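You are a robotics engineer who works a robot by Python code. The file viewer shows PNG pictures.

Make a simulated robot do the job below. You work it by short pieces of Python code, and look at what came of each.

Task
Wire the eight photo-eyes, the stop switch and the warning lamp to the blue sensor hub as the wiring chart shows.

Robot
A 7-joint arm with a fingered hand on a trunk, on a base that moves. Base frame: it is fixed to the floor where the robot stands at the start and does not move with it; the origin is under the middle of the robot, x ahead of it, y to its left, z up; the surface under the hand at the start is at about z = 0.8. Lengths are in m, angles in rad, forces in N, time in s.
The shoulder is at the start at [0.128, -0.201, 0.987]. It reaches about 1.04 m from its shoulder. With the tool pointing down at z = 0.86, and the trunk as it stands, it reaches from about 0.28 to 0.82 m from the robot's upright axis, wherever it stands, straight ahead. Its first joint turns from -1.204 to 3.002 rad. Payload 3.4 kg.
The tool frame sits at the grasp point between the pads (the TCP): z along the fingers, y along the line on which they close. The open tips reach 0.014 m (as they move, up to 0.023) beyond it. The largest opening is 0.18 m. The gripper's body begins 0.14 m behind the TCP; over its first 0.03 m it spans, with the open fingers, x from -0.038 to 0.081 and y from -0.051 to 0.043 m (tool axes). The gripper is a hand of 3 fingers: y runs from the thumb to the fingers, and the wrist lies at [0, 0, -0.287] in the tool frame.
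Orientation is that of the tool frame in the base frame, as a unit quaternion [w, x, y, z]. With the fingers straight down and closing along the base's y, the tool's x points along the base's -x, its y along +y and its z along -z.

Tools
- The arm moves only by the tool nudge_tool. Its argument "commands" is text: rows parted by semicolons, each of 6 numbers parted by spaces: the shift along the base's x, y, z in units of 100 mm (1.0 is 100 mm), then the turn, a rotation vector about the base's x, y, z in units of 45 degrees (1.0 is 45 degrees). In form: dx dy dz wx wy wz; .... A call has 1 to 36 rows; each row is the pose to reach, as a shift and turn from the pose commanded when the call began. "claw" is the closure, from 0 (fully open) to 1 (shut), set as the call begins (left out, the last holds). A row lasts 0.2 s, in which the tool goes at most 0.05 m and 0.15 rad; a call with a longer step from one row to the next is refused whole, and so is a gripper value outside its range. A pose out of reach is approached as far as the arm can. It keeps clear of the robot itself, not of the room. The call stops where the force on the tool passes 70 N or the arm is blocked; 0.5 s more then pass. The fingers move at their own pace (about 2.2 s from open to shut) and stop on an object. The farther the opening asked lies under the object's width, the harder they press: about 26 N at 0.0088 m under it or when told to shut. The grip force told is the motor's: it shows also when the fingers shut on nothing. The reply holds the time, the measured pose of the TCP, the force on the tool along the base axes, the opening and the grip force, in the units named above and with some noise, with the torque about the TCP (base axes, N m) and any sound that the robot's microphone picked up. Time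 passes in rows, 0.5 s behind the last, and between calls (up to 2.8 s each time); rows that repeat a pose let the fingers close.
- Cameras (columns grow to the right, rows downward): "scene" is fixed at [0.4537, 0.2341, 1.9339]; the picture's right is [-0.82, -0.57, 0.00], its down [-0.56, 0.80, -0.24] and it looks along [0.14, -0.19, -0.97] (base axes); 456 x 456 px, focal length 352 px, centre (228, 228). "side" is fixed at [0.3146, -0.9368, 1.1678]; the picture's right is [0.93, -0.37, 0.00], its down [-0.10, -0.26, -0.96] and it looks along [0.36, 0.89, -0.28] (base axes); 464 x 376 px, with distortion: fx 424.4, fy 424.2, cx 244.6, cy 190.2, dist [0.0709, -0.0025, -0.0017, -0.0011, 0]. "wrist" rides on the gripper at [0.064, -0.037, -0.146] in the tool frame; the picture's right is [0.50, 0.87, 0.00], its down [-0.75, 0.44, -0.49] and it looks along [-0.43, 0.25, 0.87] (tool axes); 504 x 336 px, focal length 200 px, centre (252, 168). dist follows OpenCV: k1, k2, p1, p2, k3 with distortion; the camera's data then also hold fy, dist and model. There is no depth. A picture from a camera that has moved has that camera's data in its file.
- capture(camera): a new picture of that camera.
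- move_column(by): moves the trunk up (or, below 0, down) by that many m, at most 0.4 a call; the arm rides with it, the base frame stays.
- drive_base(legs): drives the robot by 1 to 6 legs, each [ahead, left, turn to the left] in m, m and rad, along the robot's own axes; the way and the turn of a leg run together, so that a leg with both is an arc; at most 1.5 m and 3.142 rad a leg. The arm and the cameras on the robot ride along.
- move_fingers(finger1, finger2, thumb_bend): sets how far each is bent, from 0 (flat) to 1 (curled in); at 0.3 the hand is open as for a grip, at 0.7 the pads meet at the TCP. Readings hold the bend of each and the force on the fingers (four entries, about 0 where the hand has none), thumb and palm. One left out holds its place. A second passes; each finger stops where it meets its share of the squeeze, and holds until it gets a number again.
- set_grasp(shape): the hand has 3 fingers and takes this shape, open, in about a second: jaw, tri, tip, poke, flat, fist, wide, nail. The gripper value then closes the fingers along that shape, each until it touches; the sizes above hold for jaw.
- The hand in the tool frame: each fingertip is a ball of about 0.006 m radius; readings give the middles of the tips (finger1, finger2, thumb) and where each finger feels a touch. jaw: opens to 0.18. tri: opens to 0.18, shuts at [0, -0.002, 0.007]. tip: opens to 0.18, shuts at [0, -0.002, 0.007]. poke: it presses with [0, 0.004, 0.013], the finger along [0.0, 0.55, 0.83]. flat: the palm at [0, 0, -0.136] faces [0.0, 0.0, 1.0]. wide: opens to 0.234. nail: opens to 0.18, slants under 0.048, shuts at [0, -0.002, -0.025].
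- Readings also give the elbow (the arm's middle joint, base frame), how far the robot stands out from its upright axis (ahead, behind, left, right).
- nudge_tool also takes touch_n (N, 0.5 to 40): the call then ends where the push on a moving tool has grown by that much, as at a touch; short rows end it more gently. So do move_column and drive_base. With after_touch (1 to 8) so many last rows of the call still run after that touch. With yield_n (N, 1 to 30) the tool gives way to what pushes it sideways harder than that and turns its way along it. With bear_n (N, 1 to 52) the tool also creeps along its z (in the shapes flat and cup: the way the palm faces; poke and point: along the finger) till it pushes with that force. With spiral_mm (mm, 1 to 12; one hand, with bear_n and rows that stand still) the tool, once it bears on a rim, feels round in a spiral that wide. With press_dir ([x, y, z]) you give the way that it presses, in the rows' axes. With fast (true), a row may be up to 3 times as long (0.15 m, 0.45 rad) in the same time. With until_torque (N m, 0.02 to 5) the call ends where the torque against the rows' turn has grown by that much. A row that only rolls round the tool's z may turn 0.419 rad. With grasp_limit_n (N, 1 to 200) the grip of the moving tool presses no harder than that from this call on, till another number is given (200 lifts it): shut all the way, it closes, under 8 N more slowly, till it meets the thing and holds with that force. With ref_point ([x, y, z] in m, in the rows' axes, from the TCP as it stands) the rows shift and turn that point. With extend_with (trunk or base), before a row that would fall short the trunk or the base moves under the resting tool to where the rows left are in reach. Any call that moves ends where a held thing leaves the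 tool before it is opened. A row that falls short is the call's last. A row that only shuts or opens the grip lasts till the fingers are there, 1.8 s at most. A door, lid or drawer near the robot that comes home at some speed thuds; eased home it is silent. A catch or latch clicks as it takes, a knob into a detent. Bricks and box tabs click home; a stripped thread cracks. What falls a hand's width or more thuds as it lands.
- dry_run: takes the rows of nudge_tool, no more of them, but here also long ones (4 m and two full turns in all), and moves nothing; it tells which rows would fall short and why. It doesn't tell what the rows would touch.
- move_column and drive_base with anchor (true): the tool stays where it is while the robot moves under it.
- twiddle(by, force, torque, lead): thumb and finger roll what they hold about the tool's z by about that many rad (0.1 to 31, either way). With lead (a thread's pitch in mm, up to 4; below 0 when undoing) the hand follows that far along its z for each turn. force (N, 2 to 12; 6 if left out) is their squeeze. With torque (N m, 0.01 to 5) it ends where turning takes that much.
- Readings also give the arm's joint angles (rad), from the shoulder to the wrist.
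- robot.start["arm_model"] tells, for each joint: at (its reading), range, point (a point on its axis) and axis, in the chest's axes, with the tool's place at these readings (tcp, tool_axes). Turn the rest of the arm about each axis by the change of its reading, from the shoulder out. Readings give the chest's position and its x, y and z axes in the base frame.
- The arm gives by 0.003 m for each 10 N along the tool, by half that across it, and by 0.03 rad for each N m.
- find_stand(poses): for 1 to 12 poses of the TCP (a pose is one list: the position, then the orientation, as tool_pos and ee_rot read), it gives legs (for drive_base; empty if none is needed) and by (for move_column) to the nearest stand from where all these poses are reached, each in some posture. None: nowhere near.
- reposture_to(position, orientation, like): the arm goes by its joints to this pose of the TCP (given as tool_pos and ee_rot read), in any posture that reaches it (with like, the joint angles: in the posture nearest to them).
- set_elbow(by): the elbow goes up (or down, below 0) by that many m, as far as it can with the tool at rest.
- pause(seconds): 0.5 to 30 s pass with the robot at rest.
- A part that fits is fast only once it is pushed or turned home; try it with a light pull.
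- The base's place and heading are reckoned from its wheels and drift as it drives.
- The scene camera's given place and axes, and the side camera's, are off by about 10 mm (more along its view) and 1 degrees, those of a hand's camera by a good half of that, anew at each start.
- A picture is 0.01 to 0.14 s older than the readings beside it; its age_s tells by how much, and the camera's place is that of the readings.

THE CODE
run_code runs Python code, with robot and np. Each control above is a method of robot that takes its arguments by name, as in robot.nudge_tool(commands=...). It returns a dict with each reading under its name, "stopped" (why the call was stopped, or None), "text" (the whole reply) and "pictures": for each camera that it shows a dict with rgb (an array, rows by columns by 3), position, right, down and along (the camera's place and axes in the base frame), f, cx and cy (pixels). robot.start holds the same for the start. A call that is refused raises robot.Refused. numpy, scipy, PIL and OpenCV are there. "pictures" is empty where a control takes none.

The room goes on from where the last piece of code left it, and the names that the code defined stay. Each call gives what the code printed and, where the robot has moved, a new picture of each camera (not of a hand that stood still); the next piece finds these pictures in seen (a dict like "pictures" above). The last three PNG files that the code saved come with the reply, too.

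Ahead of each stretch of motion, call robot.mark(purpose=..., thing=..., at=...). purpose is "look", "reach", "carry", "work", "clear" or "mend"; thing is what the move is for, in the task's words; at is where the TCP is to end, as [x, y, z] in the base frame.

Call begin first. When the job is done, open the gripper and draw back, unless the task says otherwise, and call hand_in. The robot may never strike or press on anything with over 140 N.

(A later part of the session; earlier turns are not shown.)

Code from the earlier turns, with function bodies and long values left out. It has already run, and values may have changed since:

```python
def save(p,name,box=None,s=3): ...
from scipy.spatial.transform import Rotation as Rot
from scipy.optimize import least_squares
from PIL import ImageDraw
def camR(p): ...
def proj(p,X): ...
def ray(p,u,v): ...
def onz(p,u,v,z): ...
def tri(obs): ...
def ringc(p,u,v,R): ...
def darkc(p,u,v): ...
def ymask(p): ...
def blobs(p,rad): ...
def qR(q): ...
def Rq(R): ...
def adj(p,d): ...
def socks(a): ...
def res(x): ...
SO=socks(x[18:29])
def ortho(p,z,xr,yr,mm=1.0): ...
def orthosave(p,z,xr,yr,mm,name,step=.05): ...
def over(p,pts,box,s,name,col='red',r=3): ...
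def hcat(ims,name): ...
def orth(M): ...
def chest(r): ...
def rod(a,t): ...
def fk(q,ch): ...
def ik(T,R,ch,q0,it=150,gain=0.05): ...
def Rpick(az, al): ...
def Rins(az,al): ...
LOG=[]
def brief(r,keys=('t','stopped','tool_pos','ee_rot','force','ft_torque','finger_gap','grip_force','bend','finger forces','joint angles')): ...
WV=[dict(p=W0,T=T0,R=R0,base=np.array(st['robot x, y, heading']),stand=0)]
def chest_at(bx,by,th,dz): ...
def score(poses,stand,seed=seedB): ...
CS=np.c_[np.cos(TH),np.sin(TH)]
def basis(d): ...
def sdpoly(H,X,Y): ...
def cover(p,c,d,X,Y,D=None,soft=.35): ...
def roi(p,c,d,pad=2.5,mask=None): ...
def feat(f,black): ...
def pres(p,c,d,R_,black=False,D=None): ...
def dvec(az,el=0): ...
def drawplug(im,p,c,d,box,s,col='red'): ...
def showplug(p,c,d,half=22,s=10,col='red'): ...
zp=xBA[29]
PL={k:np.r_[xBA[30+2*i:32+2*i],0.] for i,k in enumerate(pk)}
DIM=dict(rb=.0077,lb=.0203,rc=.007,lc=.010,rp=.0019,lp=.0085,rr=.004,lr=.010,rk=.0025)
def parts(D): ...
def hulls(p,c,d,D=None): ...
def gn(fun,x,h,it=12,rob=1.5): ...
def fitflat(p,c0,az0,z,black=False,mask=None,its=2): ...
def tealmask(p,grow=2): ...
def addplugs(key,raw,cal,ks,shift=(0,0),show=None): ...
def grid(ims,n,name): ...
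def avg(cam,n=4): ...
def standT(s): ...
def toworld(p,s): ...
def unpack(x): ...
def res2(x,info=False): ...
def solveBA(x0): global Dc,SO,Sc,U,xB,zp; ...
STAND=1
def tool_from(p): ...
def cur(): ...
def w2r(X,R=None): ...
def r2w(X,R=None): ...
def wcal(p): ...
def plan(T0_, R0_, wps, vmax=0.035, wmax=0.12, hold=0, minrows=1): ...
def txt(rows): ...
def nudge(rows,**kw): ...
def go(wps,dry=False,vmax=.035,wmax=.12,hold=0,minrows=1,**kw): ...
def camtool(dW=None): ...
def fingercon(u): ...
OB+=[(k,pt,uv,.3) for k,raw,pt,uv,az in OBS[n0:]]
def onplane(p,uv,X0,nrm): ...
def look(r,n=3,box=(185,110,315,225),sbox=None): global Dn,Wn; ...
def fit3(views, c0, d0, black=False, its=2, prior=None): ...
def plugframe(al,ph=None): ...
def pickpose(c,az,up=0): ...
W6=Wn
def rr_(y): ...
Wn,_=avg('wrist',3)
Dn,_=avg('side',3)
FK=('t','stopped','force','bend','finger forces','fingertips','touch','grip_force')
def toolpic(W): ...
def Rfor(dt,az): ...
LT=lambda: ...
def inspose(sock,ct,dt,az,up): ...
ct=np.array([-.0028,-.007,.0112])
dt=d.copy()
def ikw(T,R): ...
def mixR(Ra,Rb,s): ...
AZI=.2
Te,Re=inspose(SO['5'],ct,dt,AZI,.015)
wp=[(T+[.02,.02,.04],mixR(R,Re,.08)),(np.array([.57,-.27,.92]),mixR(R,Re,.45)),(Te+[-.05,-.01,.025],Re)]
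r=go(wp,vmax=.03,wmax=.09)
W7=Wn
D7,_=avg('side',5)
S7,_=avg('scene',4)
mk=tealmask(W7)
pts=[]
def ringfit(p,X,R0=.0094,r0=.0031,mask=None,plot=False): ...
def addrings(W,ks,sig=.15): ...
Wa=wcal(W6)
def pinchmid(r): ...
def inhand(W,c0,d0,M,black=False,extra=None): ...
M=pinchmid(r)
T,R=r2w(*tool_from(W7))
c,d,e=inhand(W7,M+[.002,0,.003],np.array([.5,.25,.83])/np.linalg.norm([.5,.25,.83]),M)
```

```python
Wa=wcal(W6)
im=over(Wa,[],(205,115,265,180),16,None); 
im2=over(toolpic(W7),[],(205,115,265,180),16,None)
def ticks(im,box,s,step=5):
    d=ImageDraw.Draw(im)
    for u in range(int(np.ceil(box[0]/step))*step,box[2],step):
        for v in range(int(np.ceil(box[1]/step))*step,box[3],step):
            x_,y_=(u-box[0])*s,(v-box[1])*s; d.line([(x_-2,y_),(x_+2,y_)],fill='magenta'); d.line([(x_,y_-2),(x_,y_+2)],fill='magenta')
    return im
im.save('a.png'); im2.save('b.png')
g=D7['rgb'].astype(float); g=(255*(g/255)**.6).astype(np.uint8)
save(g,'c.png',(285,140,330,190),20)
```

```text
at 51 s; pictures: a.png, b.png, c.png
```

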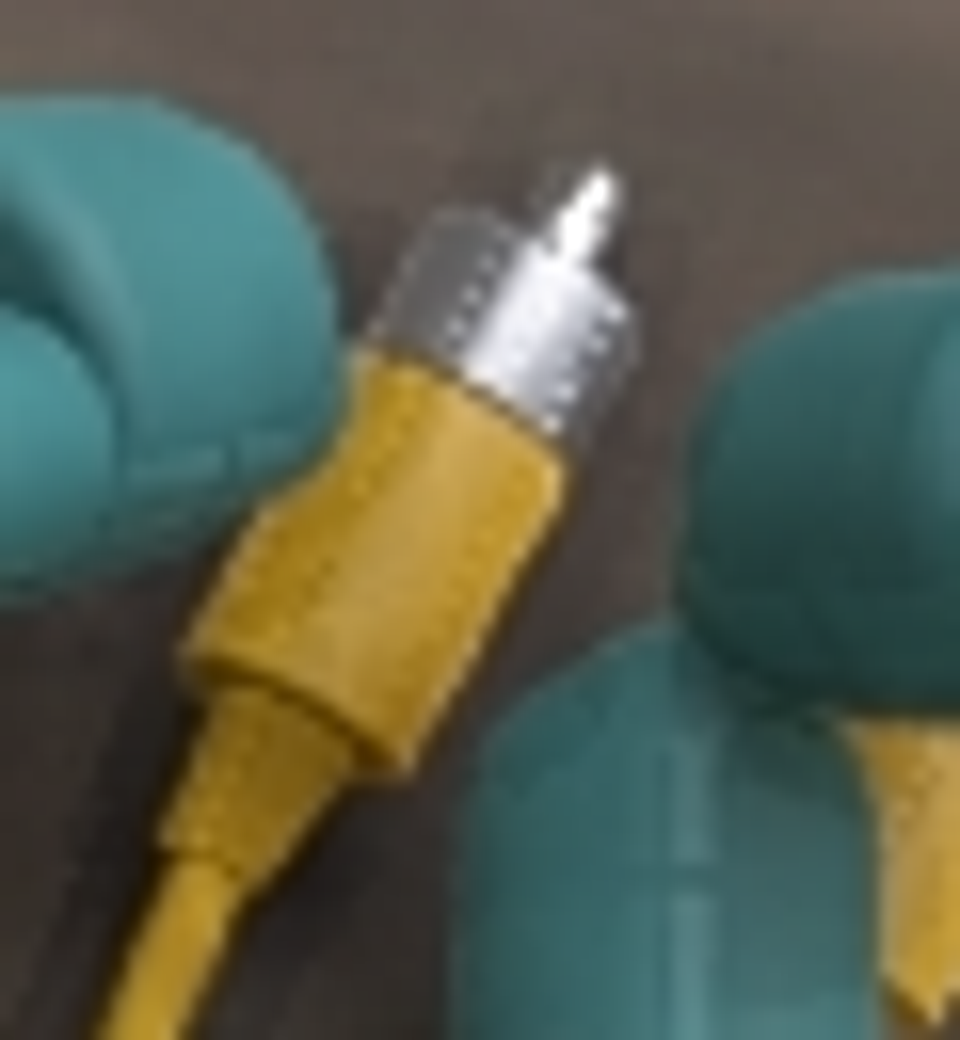

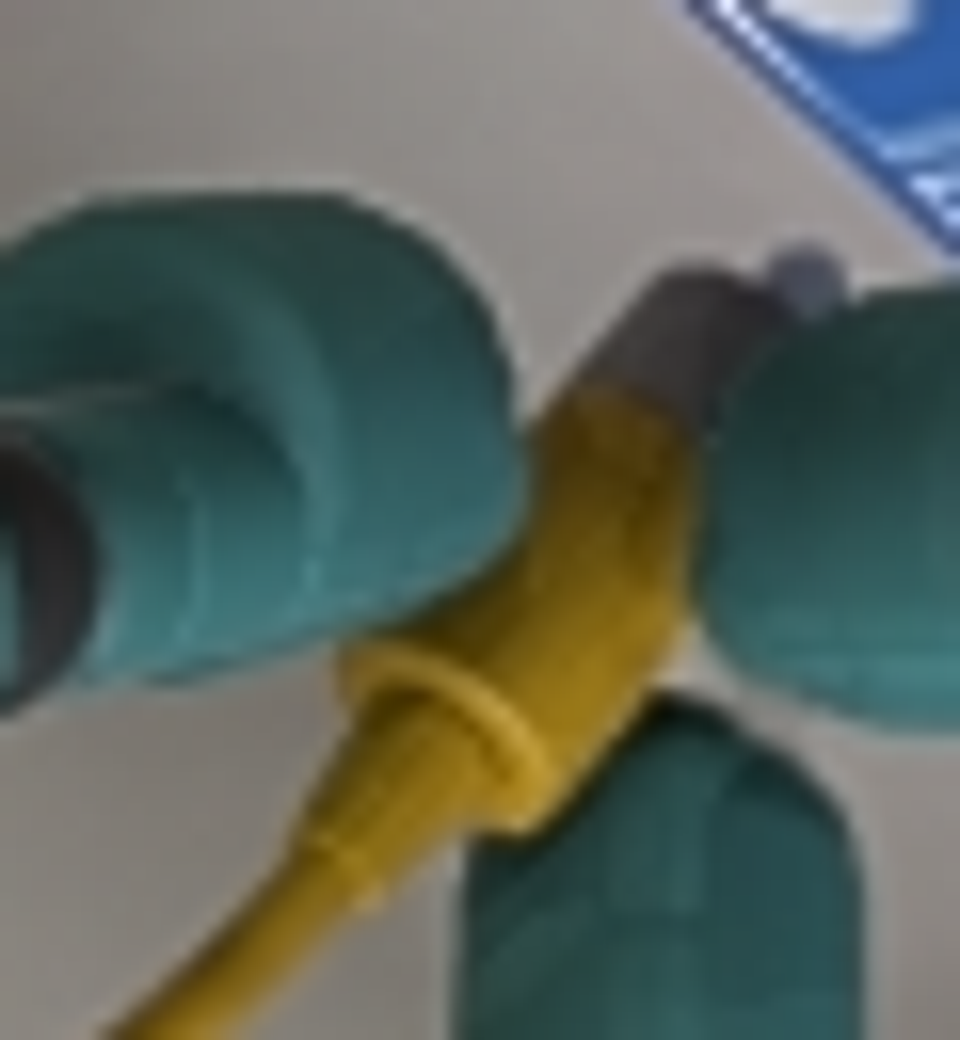

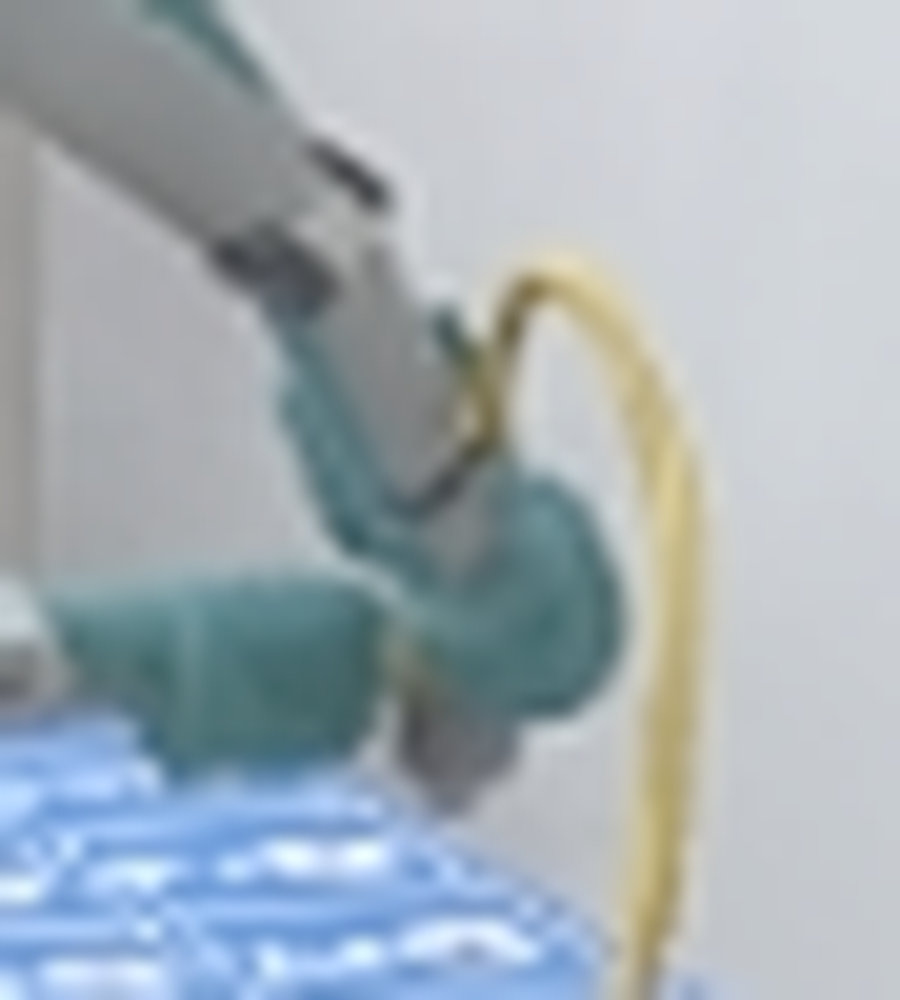

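```python
z16=lambda u,v:(205+u/16,115+v/16)
Wa=wcal(W6); K=[onz(Wa,*z16(*k),zp) for k in ((213,868),(298,715),(579,205))]
print(np.linalg.norm(K[1]-K[0]),np.linalg.norm(K[2]-K[1]), np.linalg.norm(onz(Wa,*z16(180,660),zp)-onz(Wa,*z16(412,772),zp)))
# true model: s measured from the body's middle
S_K=np.array([-.0100-np.linalg.norm(K[1]-K[0]),-.0100,-.0100+np.linalg.norm(K[2]-K[1])]); print(S_K)
def keyfit(uvs,M,d0,extra=None):
    p=camtool(); u,v=basis(d0); vw=(M-p['position'])/np.linalg.norm(M-p['position'])
    def un(y):
        d=d0+u*y[3]+v*y[4]; return M+y[:3],d/np.linalg.norm(d)
    def fun(y):
        c,d=un(y); w=vw-d*(vw@d); w/=np.linalg.norm(w)
        o=[(proj(p,c+d*s)[0]-uv)/.3 for s,uv in zip(S_K,uvs) if uv is not None]+[[(c-M)@w/.001]]
        if extra: o.append(extra(c,d))
        return np.concatenate(o)
    f=least_squares(fun,np.zeros(5),x_scale=[.001]*3+[.05]*2); c,d=un(f.x); return c,d,f.fun
c,d,e=keyfit([z16(335,877),z16(441,742),z16(804,285)],M,np.array([.6,.25,.76]))
T,R=r2w(*tool_from(W7)); print(c,d,e,np.degrees(np.arctan2(d[0],d[2])),'world d',R@d)
DIM.update(rp=.0025,rc=.0068)
hcat([showplug(toolpic(W7),c,d,35,9),showplug(adj(D7,U['D']),T+R@c,R@d,25,12),showplug(adj(S7,U['S']),T+R@c,R@d,25,12)],'b.png')
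```

```text
0.010400787133034202 0.03724895948831194 0.01522545957293585
[-0.0204 -0.01    0.0272]
[-0.0041 -0.0065  0.011 ] [0.625  0.2303 0.7459] [-0.6526  0.714   0.8022 -0.8564 -0.1332  0.1246  0.1145] 39.95944791450129 world d [ 0.1077  0.1737 -0.9789]
at 51 s; pictures: b.png
```

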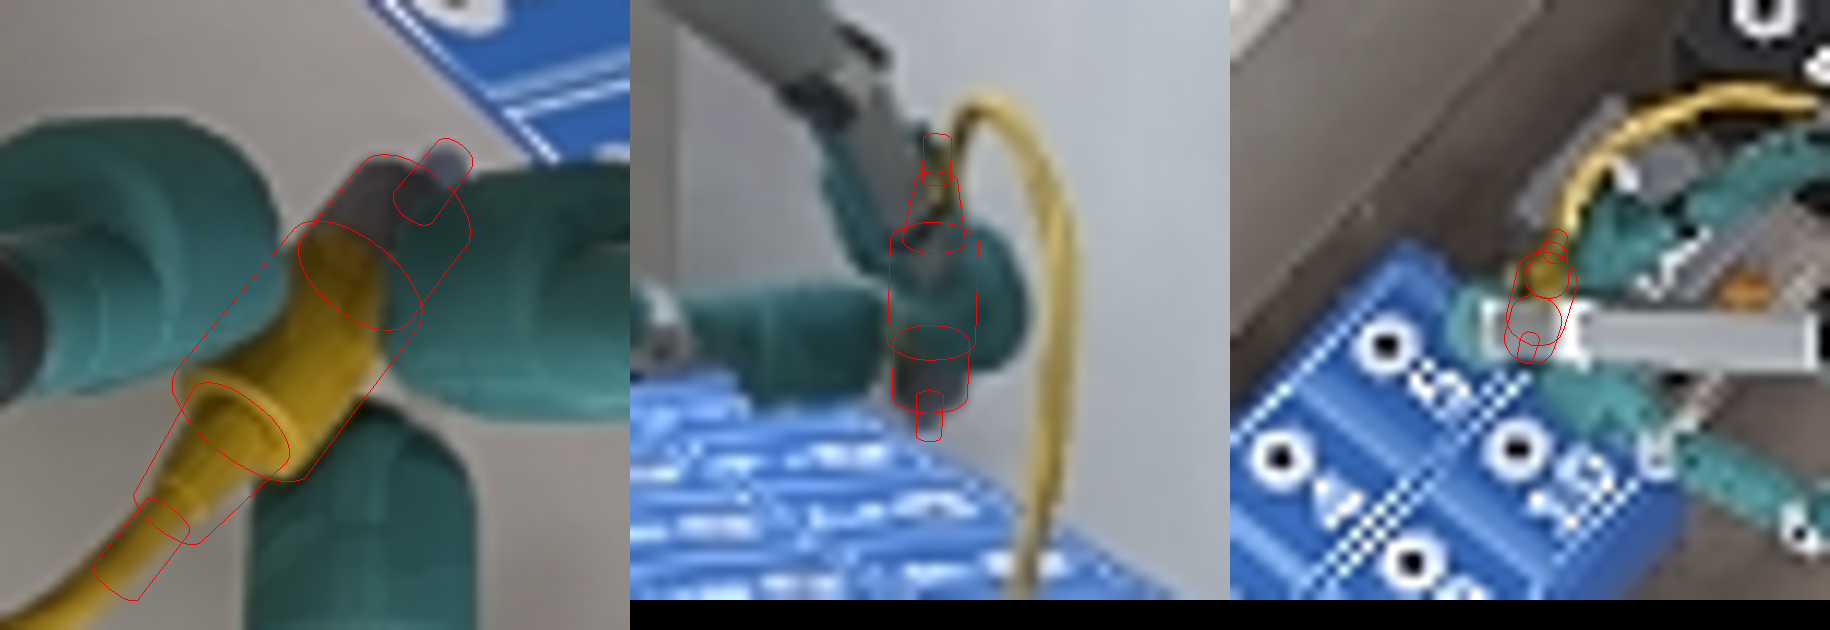

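```python
DIM.update(lr=.0104,lb=.020,lc=.0115,lp=.0082,rr=.0042,rb=.0078)
ct,dt=c.copy(),d.copy(); AZI=.3
Te,Re=inspose(SO['5'],ct,dt,AZI,.006)
wp=[(Te+[-.008,0,.014],Re),(Te,Re)]
go(wp,dry=True,vmax=.015,wmax=.06)
r=go(wp,vmax=.015,wmax=.06); brief(r,FK+('joint angles',))
def insview(s,name='a.png',box=(205,105,285,180),side=True):
    global Wn,Dn
    Wn,_=avg('wrist',4); T,R=r2w(*tool_from(Wn)); Wa=wcal(Wn)
    im=over(Wa,[SO[s]],box,16,None,'lime'); im.save(name)
    if side:
        Dn,_=avg('side',4); Da=adj(Dn,U['D']); Da['rgb']=(255*(Dn['rgb']/255.)**.7).astype(np.uint8)
        hcat([showplug(toolpic(Wn),ct,dt,35,9),showplug(Da,T+R@ct,R@dt,25,12)],'b.png')
    return T,R
T,R=insview('5')
```

```text
7 every row is in reach
fingertips at the last pose, as now bent (base frame): [[0.814, -0.115, 0.897], [0.827, -0.107, 0.904], [0.826, -0.132, 0.903]]
rows 7 miss mm [ 2.8 -0.1 -0.5] deg [-0.04  0.18  0.27]
t=52.9; stopped=None; force=[0.5, -0.3, -0.6]; bend=[0.7, 0.67, 0.68]; finger forces=[0.0, 1.6, 0.0, 0.0, 1.7, 0.1]; fingertips=[[0.0048, 0.0038, 0.0069], [-0.0106, 0.0064, 0.0107], [0.0002, -0.0165, 0.01]]; touch=[None, [-0.0098, 0.0005, 0.0101], [-0.0029, -0.012, 0.0094]]; grip_force=1.2; joint angles=[1.51, 0.569, -1.658, 1.883, -2.417, 1.309, 2.646]
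at 53 s; pictures: scene, wrist, side, a.png, b.png
```

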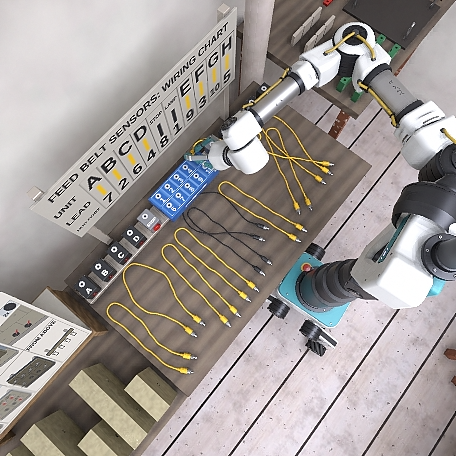

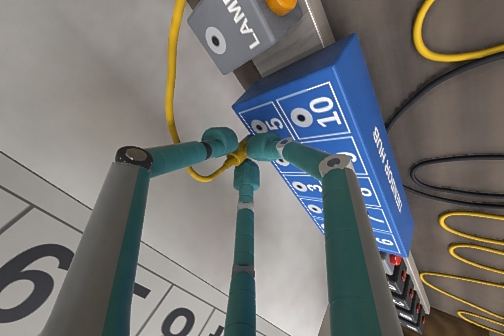

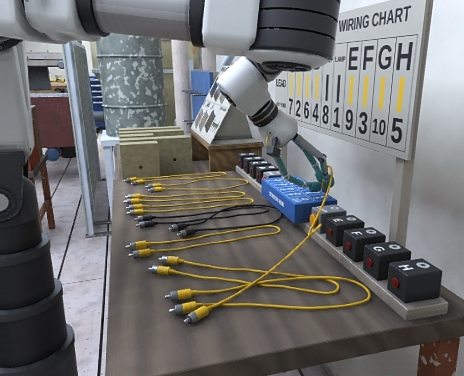

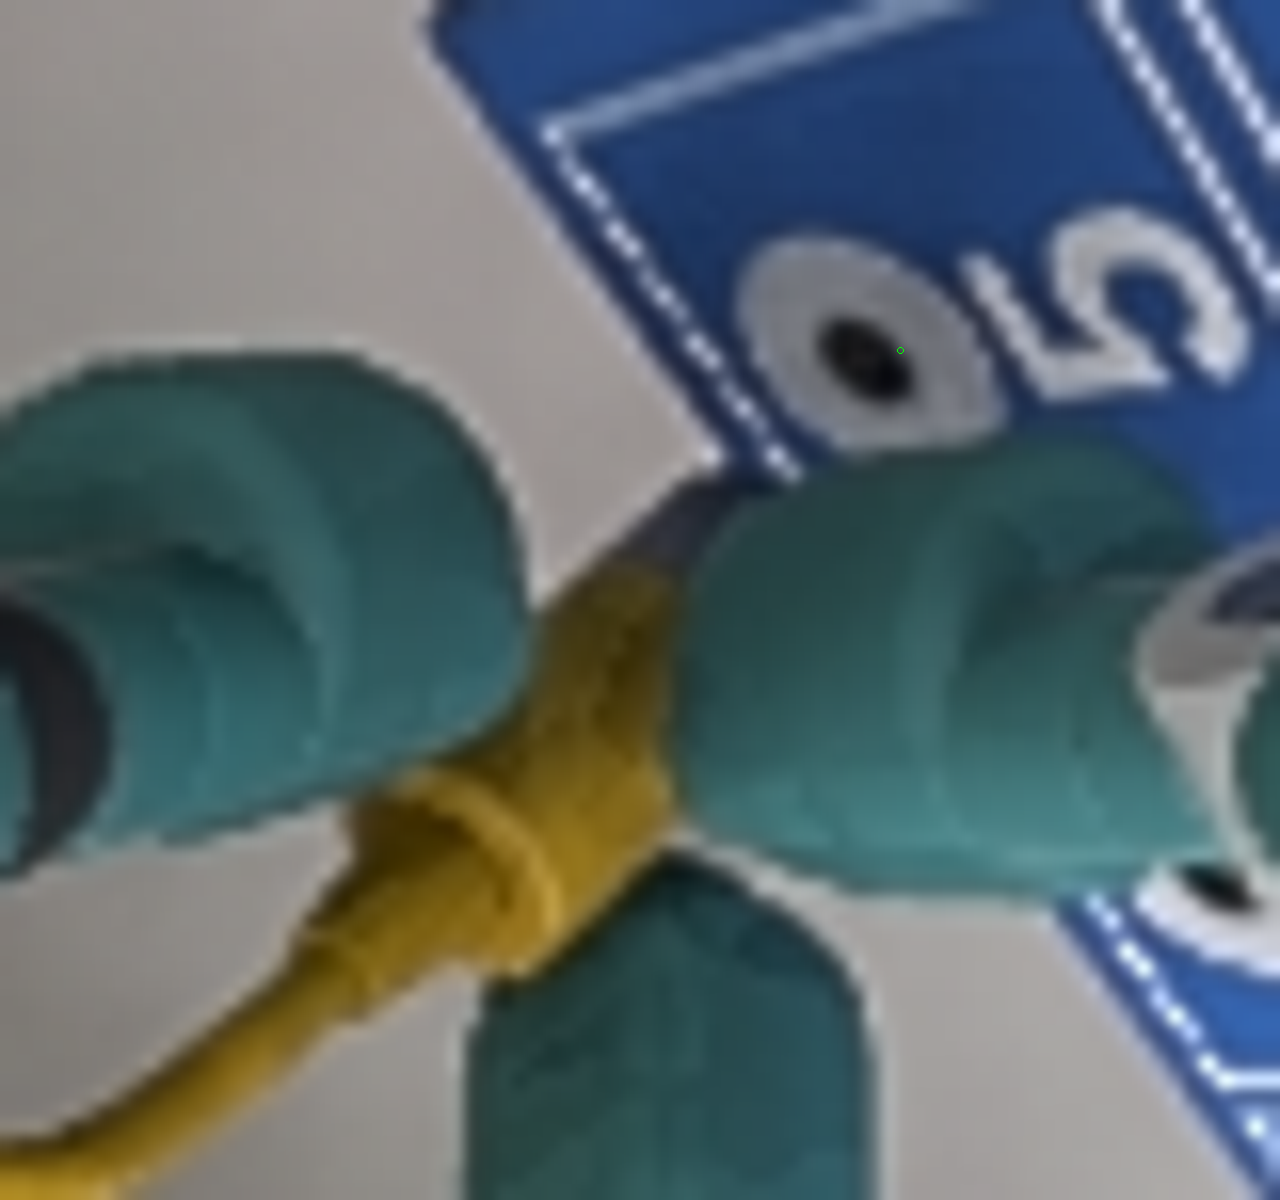

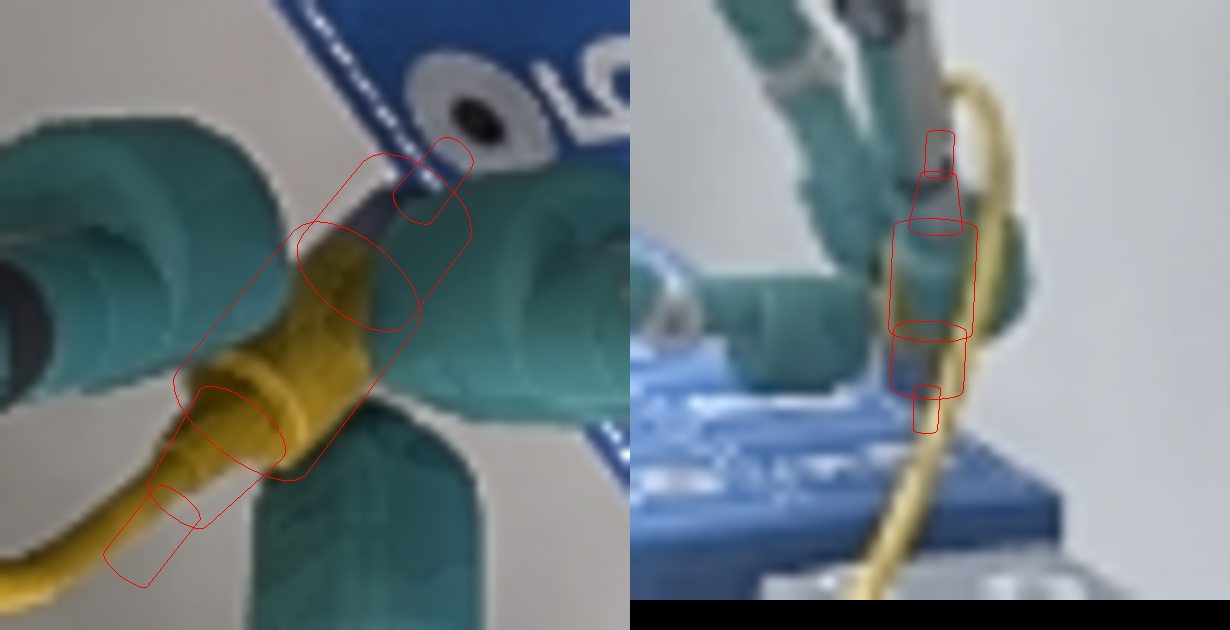

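```python
r=nudge([[0,0,.002,0,0,0]],grasp_limit_n=12)
r=robot.move_fingers(finger1=.725,finger2=.765,thumb_bend=.76); LOG.append(r); brief(r,FK)
T,R=insview('5')
```

```text
t=54.6; stopped=None; force=[0.2, 0.6, -0.3]; bend=[0.73, 0.67, 0.69]; finger forces=[1.9, 3.8, 0.0, 0.1, 3.9, 0.1]; fingertips=[[-0.0015, -0.001, 0.0013], [-0.0101, 0.0068, 0.0108], [0.0002, -0.0133, 0.0087]]; touch=[[-0.0033, -0.0034, 0.0064], [-0.0085, 0.0021, 0.0107], [-0.0032, -0.0103, 0.01]]; grip_force=4.9
at 55 s; pictures: scene, wrist, side, a.png, b.png
```

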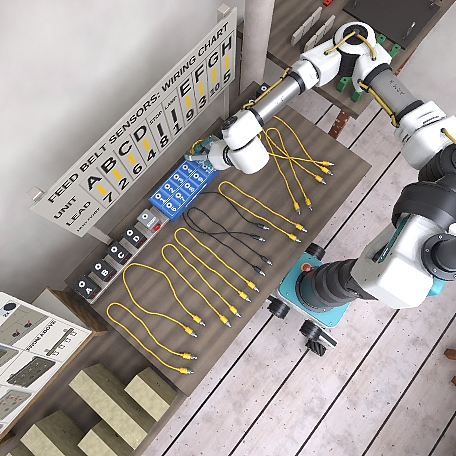

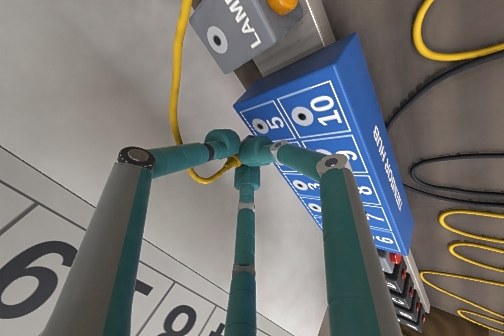

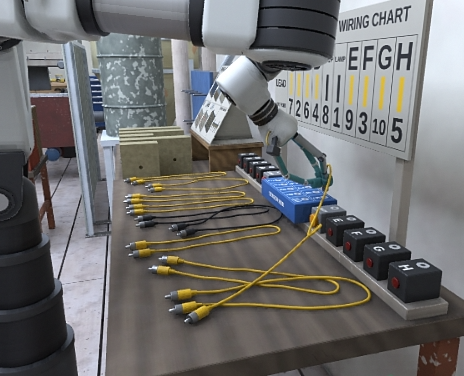

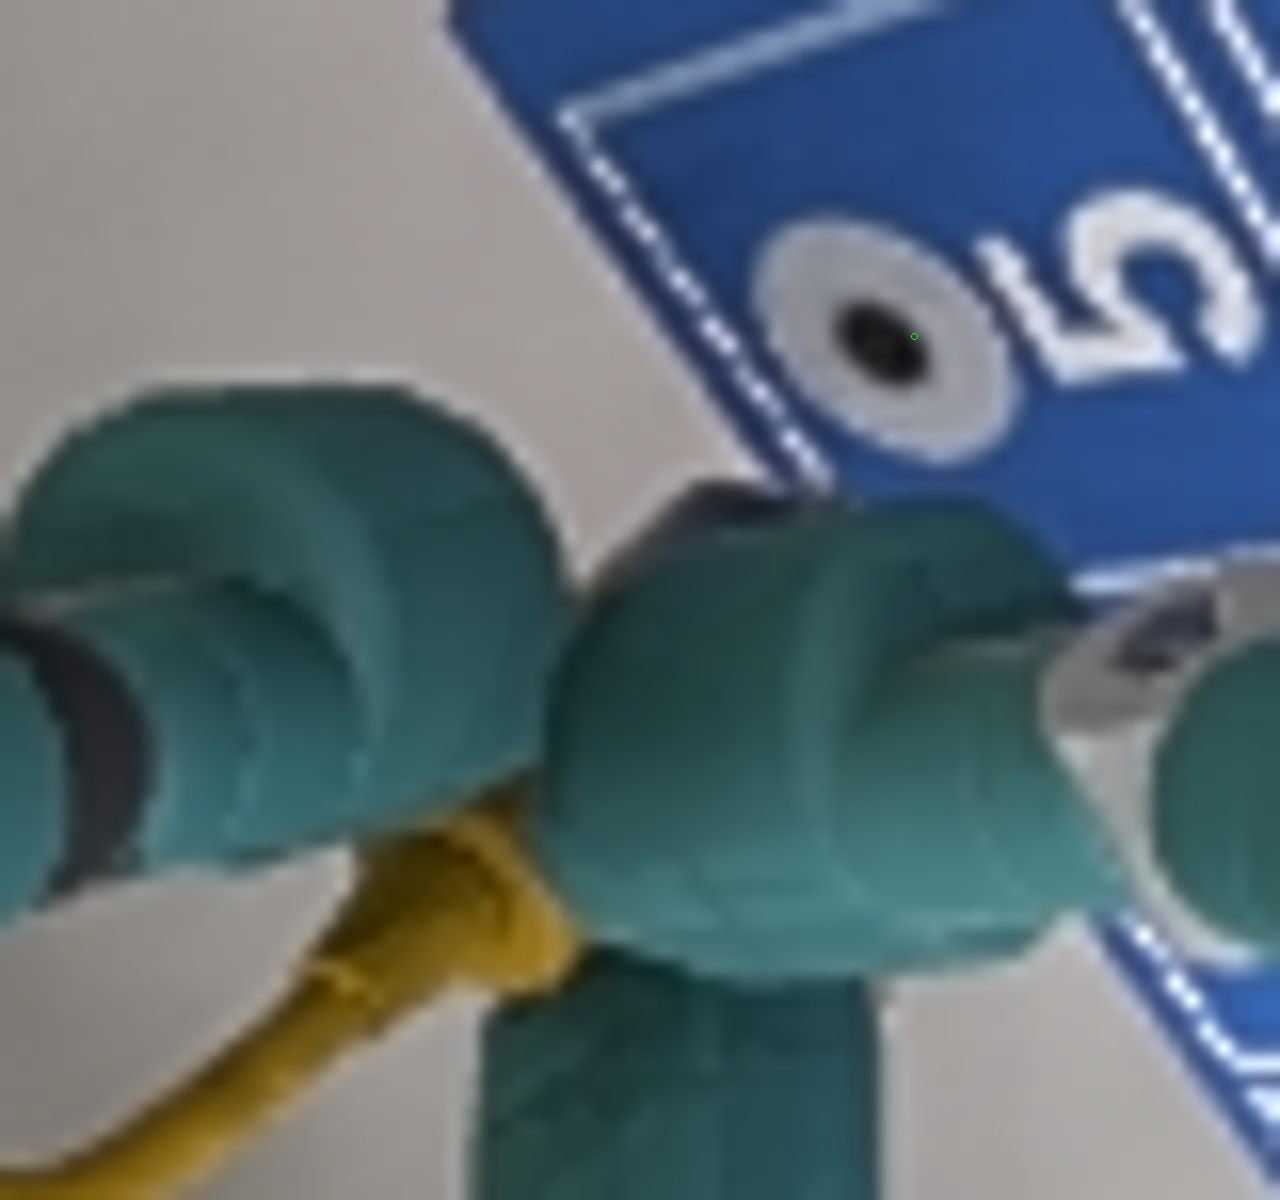

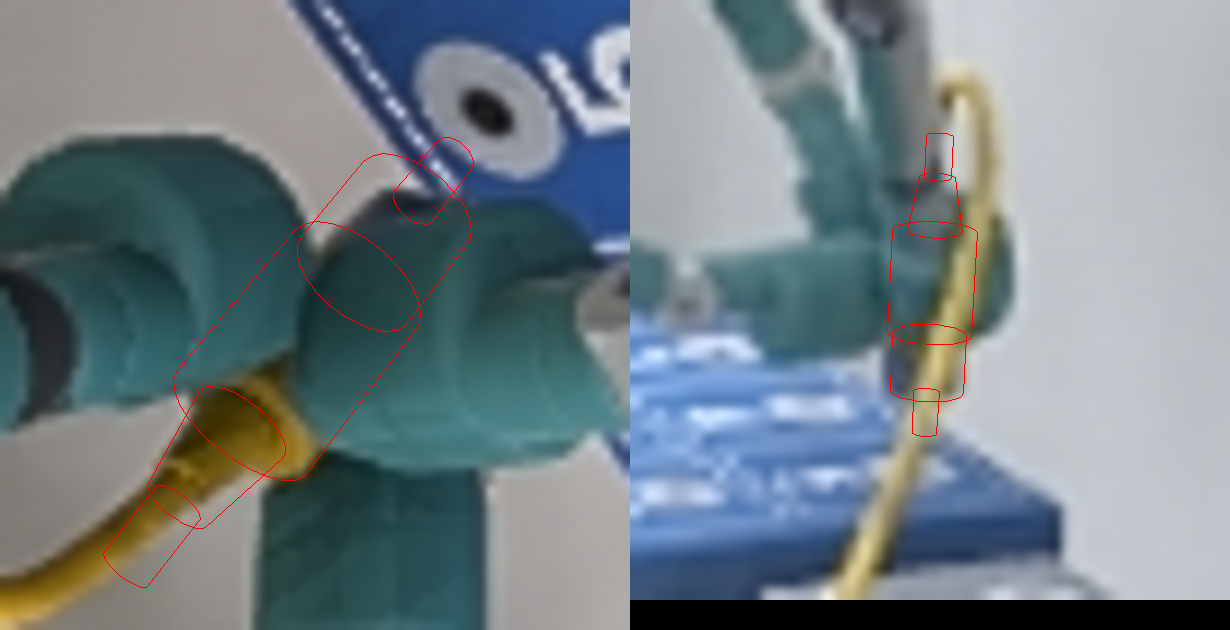

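```python
z16b=lambda u,v:(205+u/16,105+v/16)
M=np.array([-.0065,-.0052,.0113])
c,d,e=keyfit([z16b(343,1000),z16b(462,897),z16b(825,535)],M,np.array([.5,.35,.79]))
T,R=r2w(*tool_from(Wn)); print(c,d,e,np.degrees(np.arctan2(d[0],d[2])),'world d',R@d)
Wa=wcal(Wn); mk=tealmask(Wn)
for s in ('5','10','LAMP'):
    X,e=ringfit(Wa,SO[s],mask=mk); print(s,np.round((X-SO[s])*1000,1),e)
X5=ringfit(Wa,SO['5'],mask=mk)[0]
print('tip',T+R@(c+d*LT())-X5)
Da=adj(Dn,U['D']); Da['rgb']=(255*(Dn['rgb']/255.)**.7).astype(np.uint8); Sn,_=avg('scene',3)
hcat([showplug(toolpic(Wn),c,d,35,9),showplug(Da,T+R@c,R@d,25,12),showplug(adj(Sn,U['S']),T+R@c,R@d,25,12)],'b.png')
```

```text
[-0.0054 -0.0046  0.0132] [0.4778 0.3393 0.8103] [ 0.0096  1.1326 -0.0448 -1.4646  0.0494  0.3193  0.0733] 30.527150461562695 world d [ 0.1088  0.1563 -0.9817]
5 [ 2.6 -0.2  0. ] 1.018767561132662
10 [ 2.7 -0.3  0. ] 0.9083244072344595
LAMP [ 2.8 -0.3  0. ] 0.71021971019561
tip [0.0048 0.0068 0.0066]
at 55 s; pictures: b.png
```

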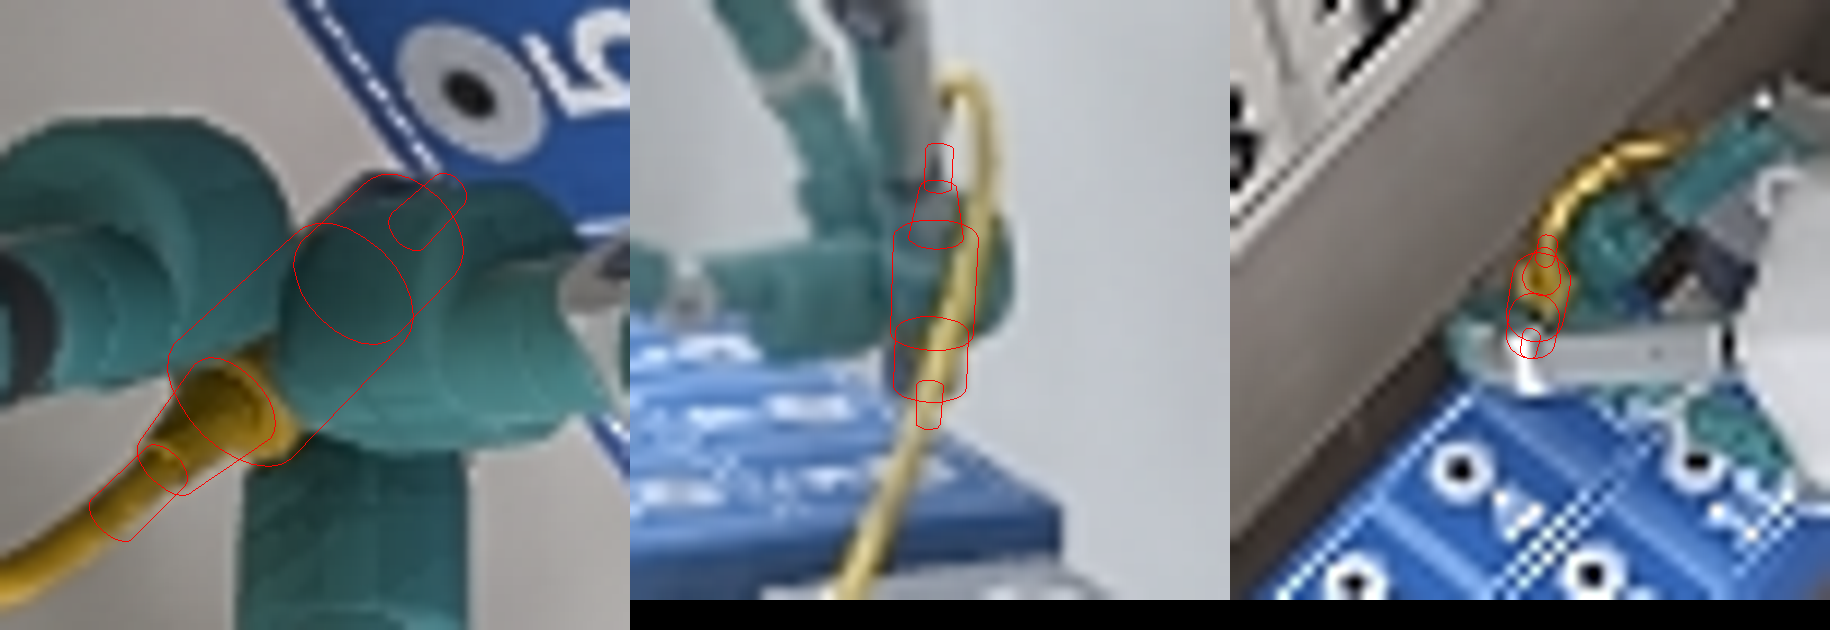

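```python
def align_rows(T,R,c,d,X,up,n=4,frac=1.):
    dw=R@d; ax=np.cross(dw,[0,0,-1.]); rv=ax/np.linalg.norm(ax)*np.arcsin(np.linalg.norm(ax))*frac
    tip=T+R@(c+d*LT()); goal=np.array(X)+[0,0,up]; rows=[]
    Rz=standT(U['st'][STAND])[0]
    for s in np.linspace(0,1,n+1)[1:]:
        Rs=Rot.from_rotvec(rv*s).as_matrix(); Ts=tip+(goal-tip)*s-Rs@(tip-T); rows.append(np.r_[Rz.T@(Ts-T),Rz.T@rv*s])
    return np.array(rows)
ct,dt=c.copy(),d.copy()
r=nudge(align_rows(T,R,ct,dt,X5,.003)); brief(r,FK+('joint angles',))
T,R=insview('5')
Wa=wcal(Wn); mk=tealmask(Wn)
for s in ('10','LAMP'):
    X,e=ringfit(Wa,SO[s],mask=mk); print(s,X is not None and np.round((X-SO[s])*1000,1),e)
print(T+R@(ct+dt*LT())-SO['5'],R@dt)
```

```text
t=55.4; stopped=stopped in row 2: the held thing left the tool; the commanded pose is now the measured one; force=[-0.1, 0.1, -0.5]; bend=[0.73, 0.68, 0.69]; finger forces=[0.0, 0.0, 0.0, 0.0, 0.0, 0.0]; fingertips=[[-0.0006, -0.0011, 0.0033], [-0.0079, 0.0053, 0.0101], [-0.0004, -0.0099, 0.0083]]; touch=None; grip_force=0.2; joint angles=[1.51, 0.571, -1.653, 1.881, -2.409, 1.312, 2.637]
10 [2.1 0.4 0. ] 0.9114162610871802
LAMP [2.3 0.2 0. ] 0.853719545055934
[0.0068 0.0069 0.0065] [ 0.1046  0.1553 -0.9823]
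at 56 s; pictures: scene, wrist, side, a.png, b.png
```

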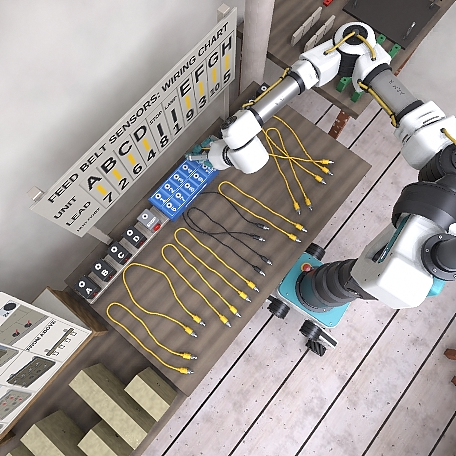

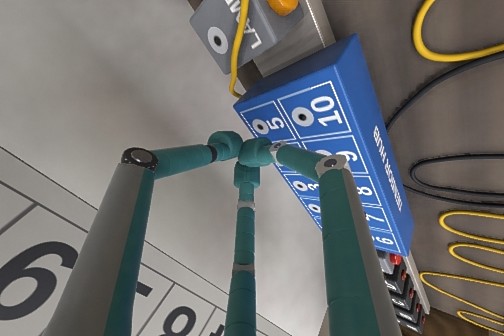

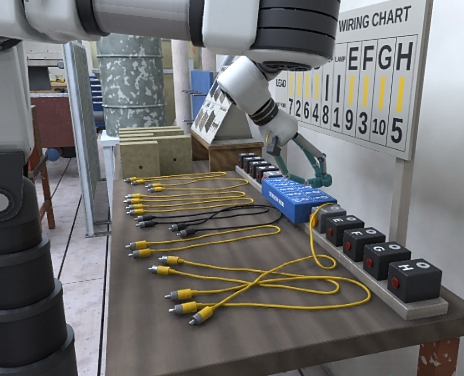

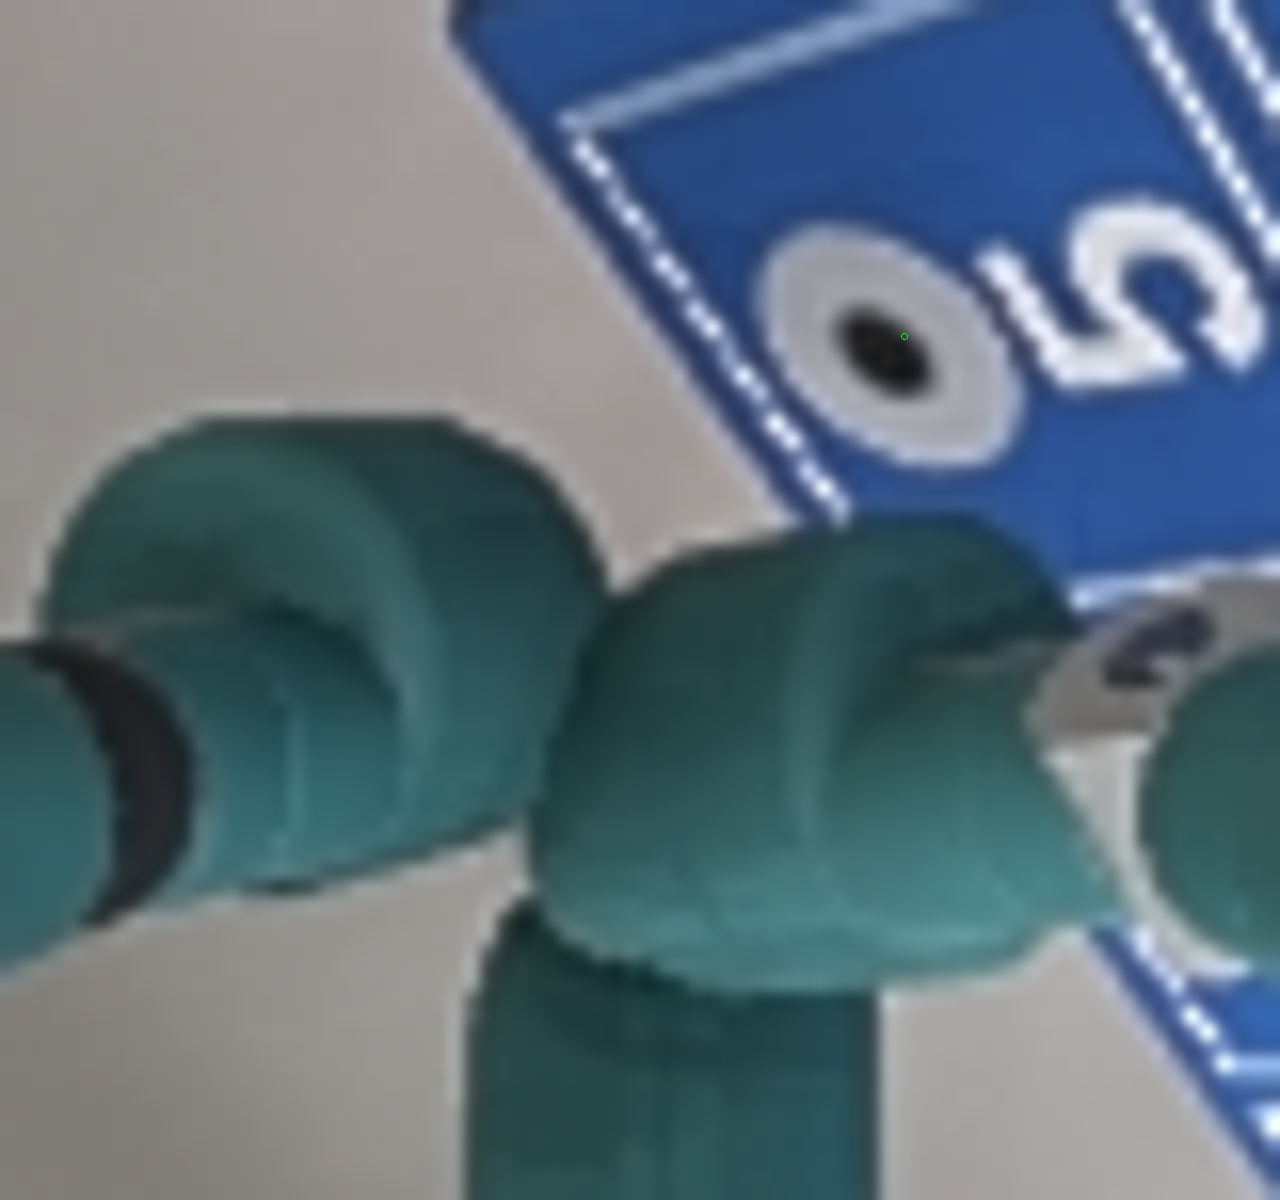

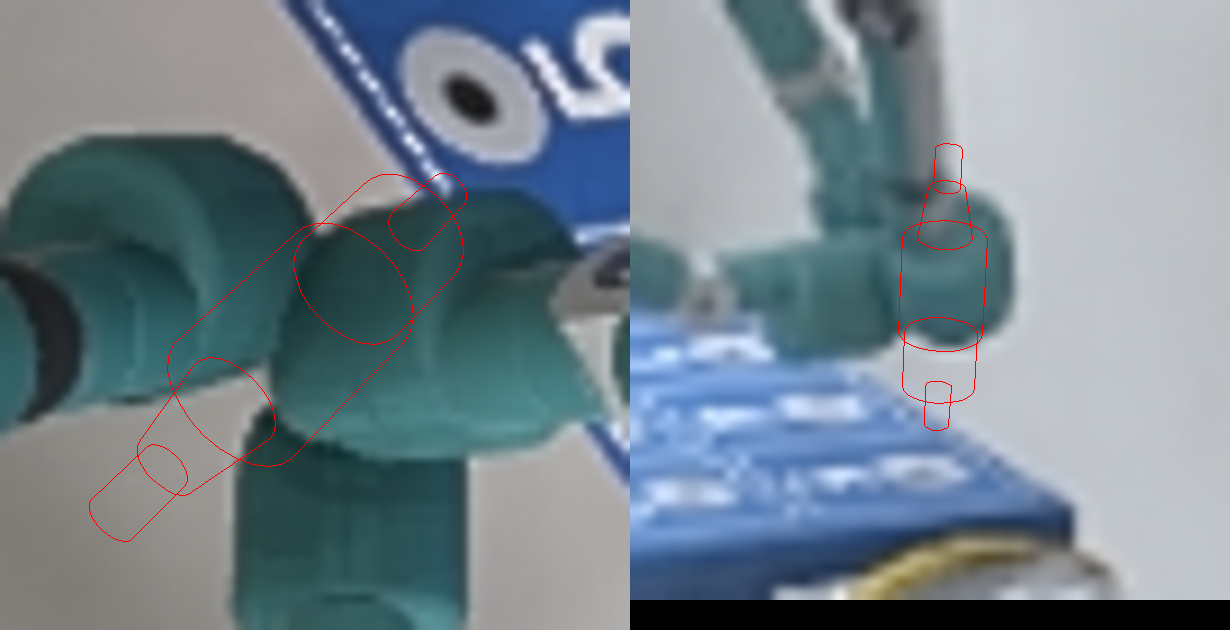

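```python
print(r['text'][-400:])
Sn,_=avg('scene',5); Dn,_=avg('side',5); Wn,_=avg('wrist',4)
save(Sn,'a.png',(165,105,255,195),12); save(Dn,'b.png',(270,165,380,285),9); save(Wn,'c.png',(170,0,330,140),7)
print(robot.pause.__doc__)
```

```text
turn about the tool's z of: [1.047, -6.283]
trunk travel left (down, up): [-0.352, 0.191]
robot x, y, heading: [0.1807, -0.08, -0.003]
stands out: [0.652, 0.285, 0.268, 0.453]
chest position: [0.1964, -0.0861, 1.2446]
chest axes: [[0.9993, 0.0014, -0.0386], [-0.0013, 1.0, 0.0034], [0.0386, -0.0034, 0.9993]]
stopped in row 2: the held thing left the tool; the commanded pose is now the measured one
None
at 56 s; pictures: a.png, b.png, c.png
```

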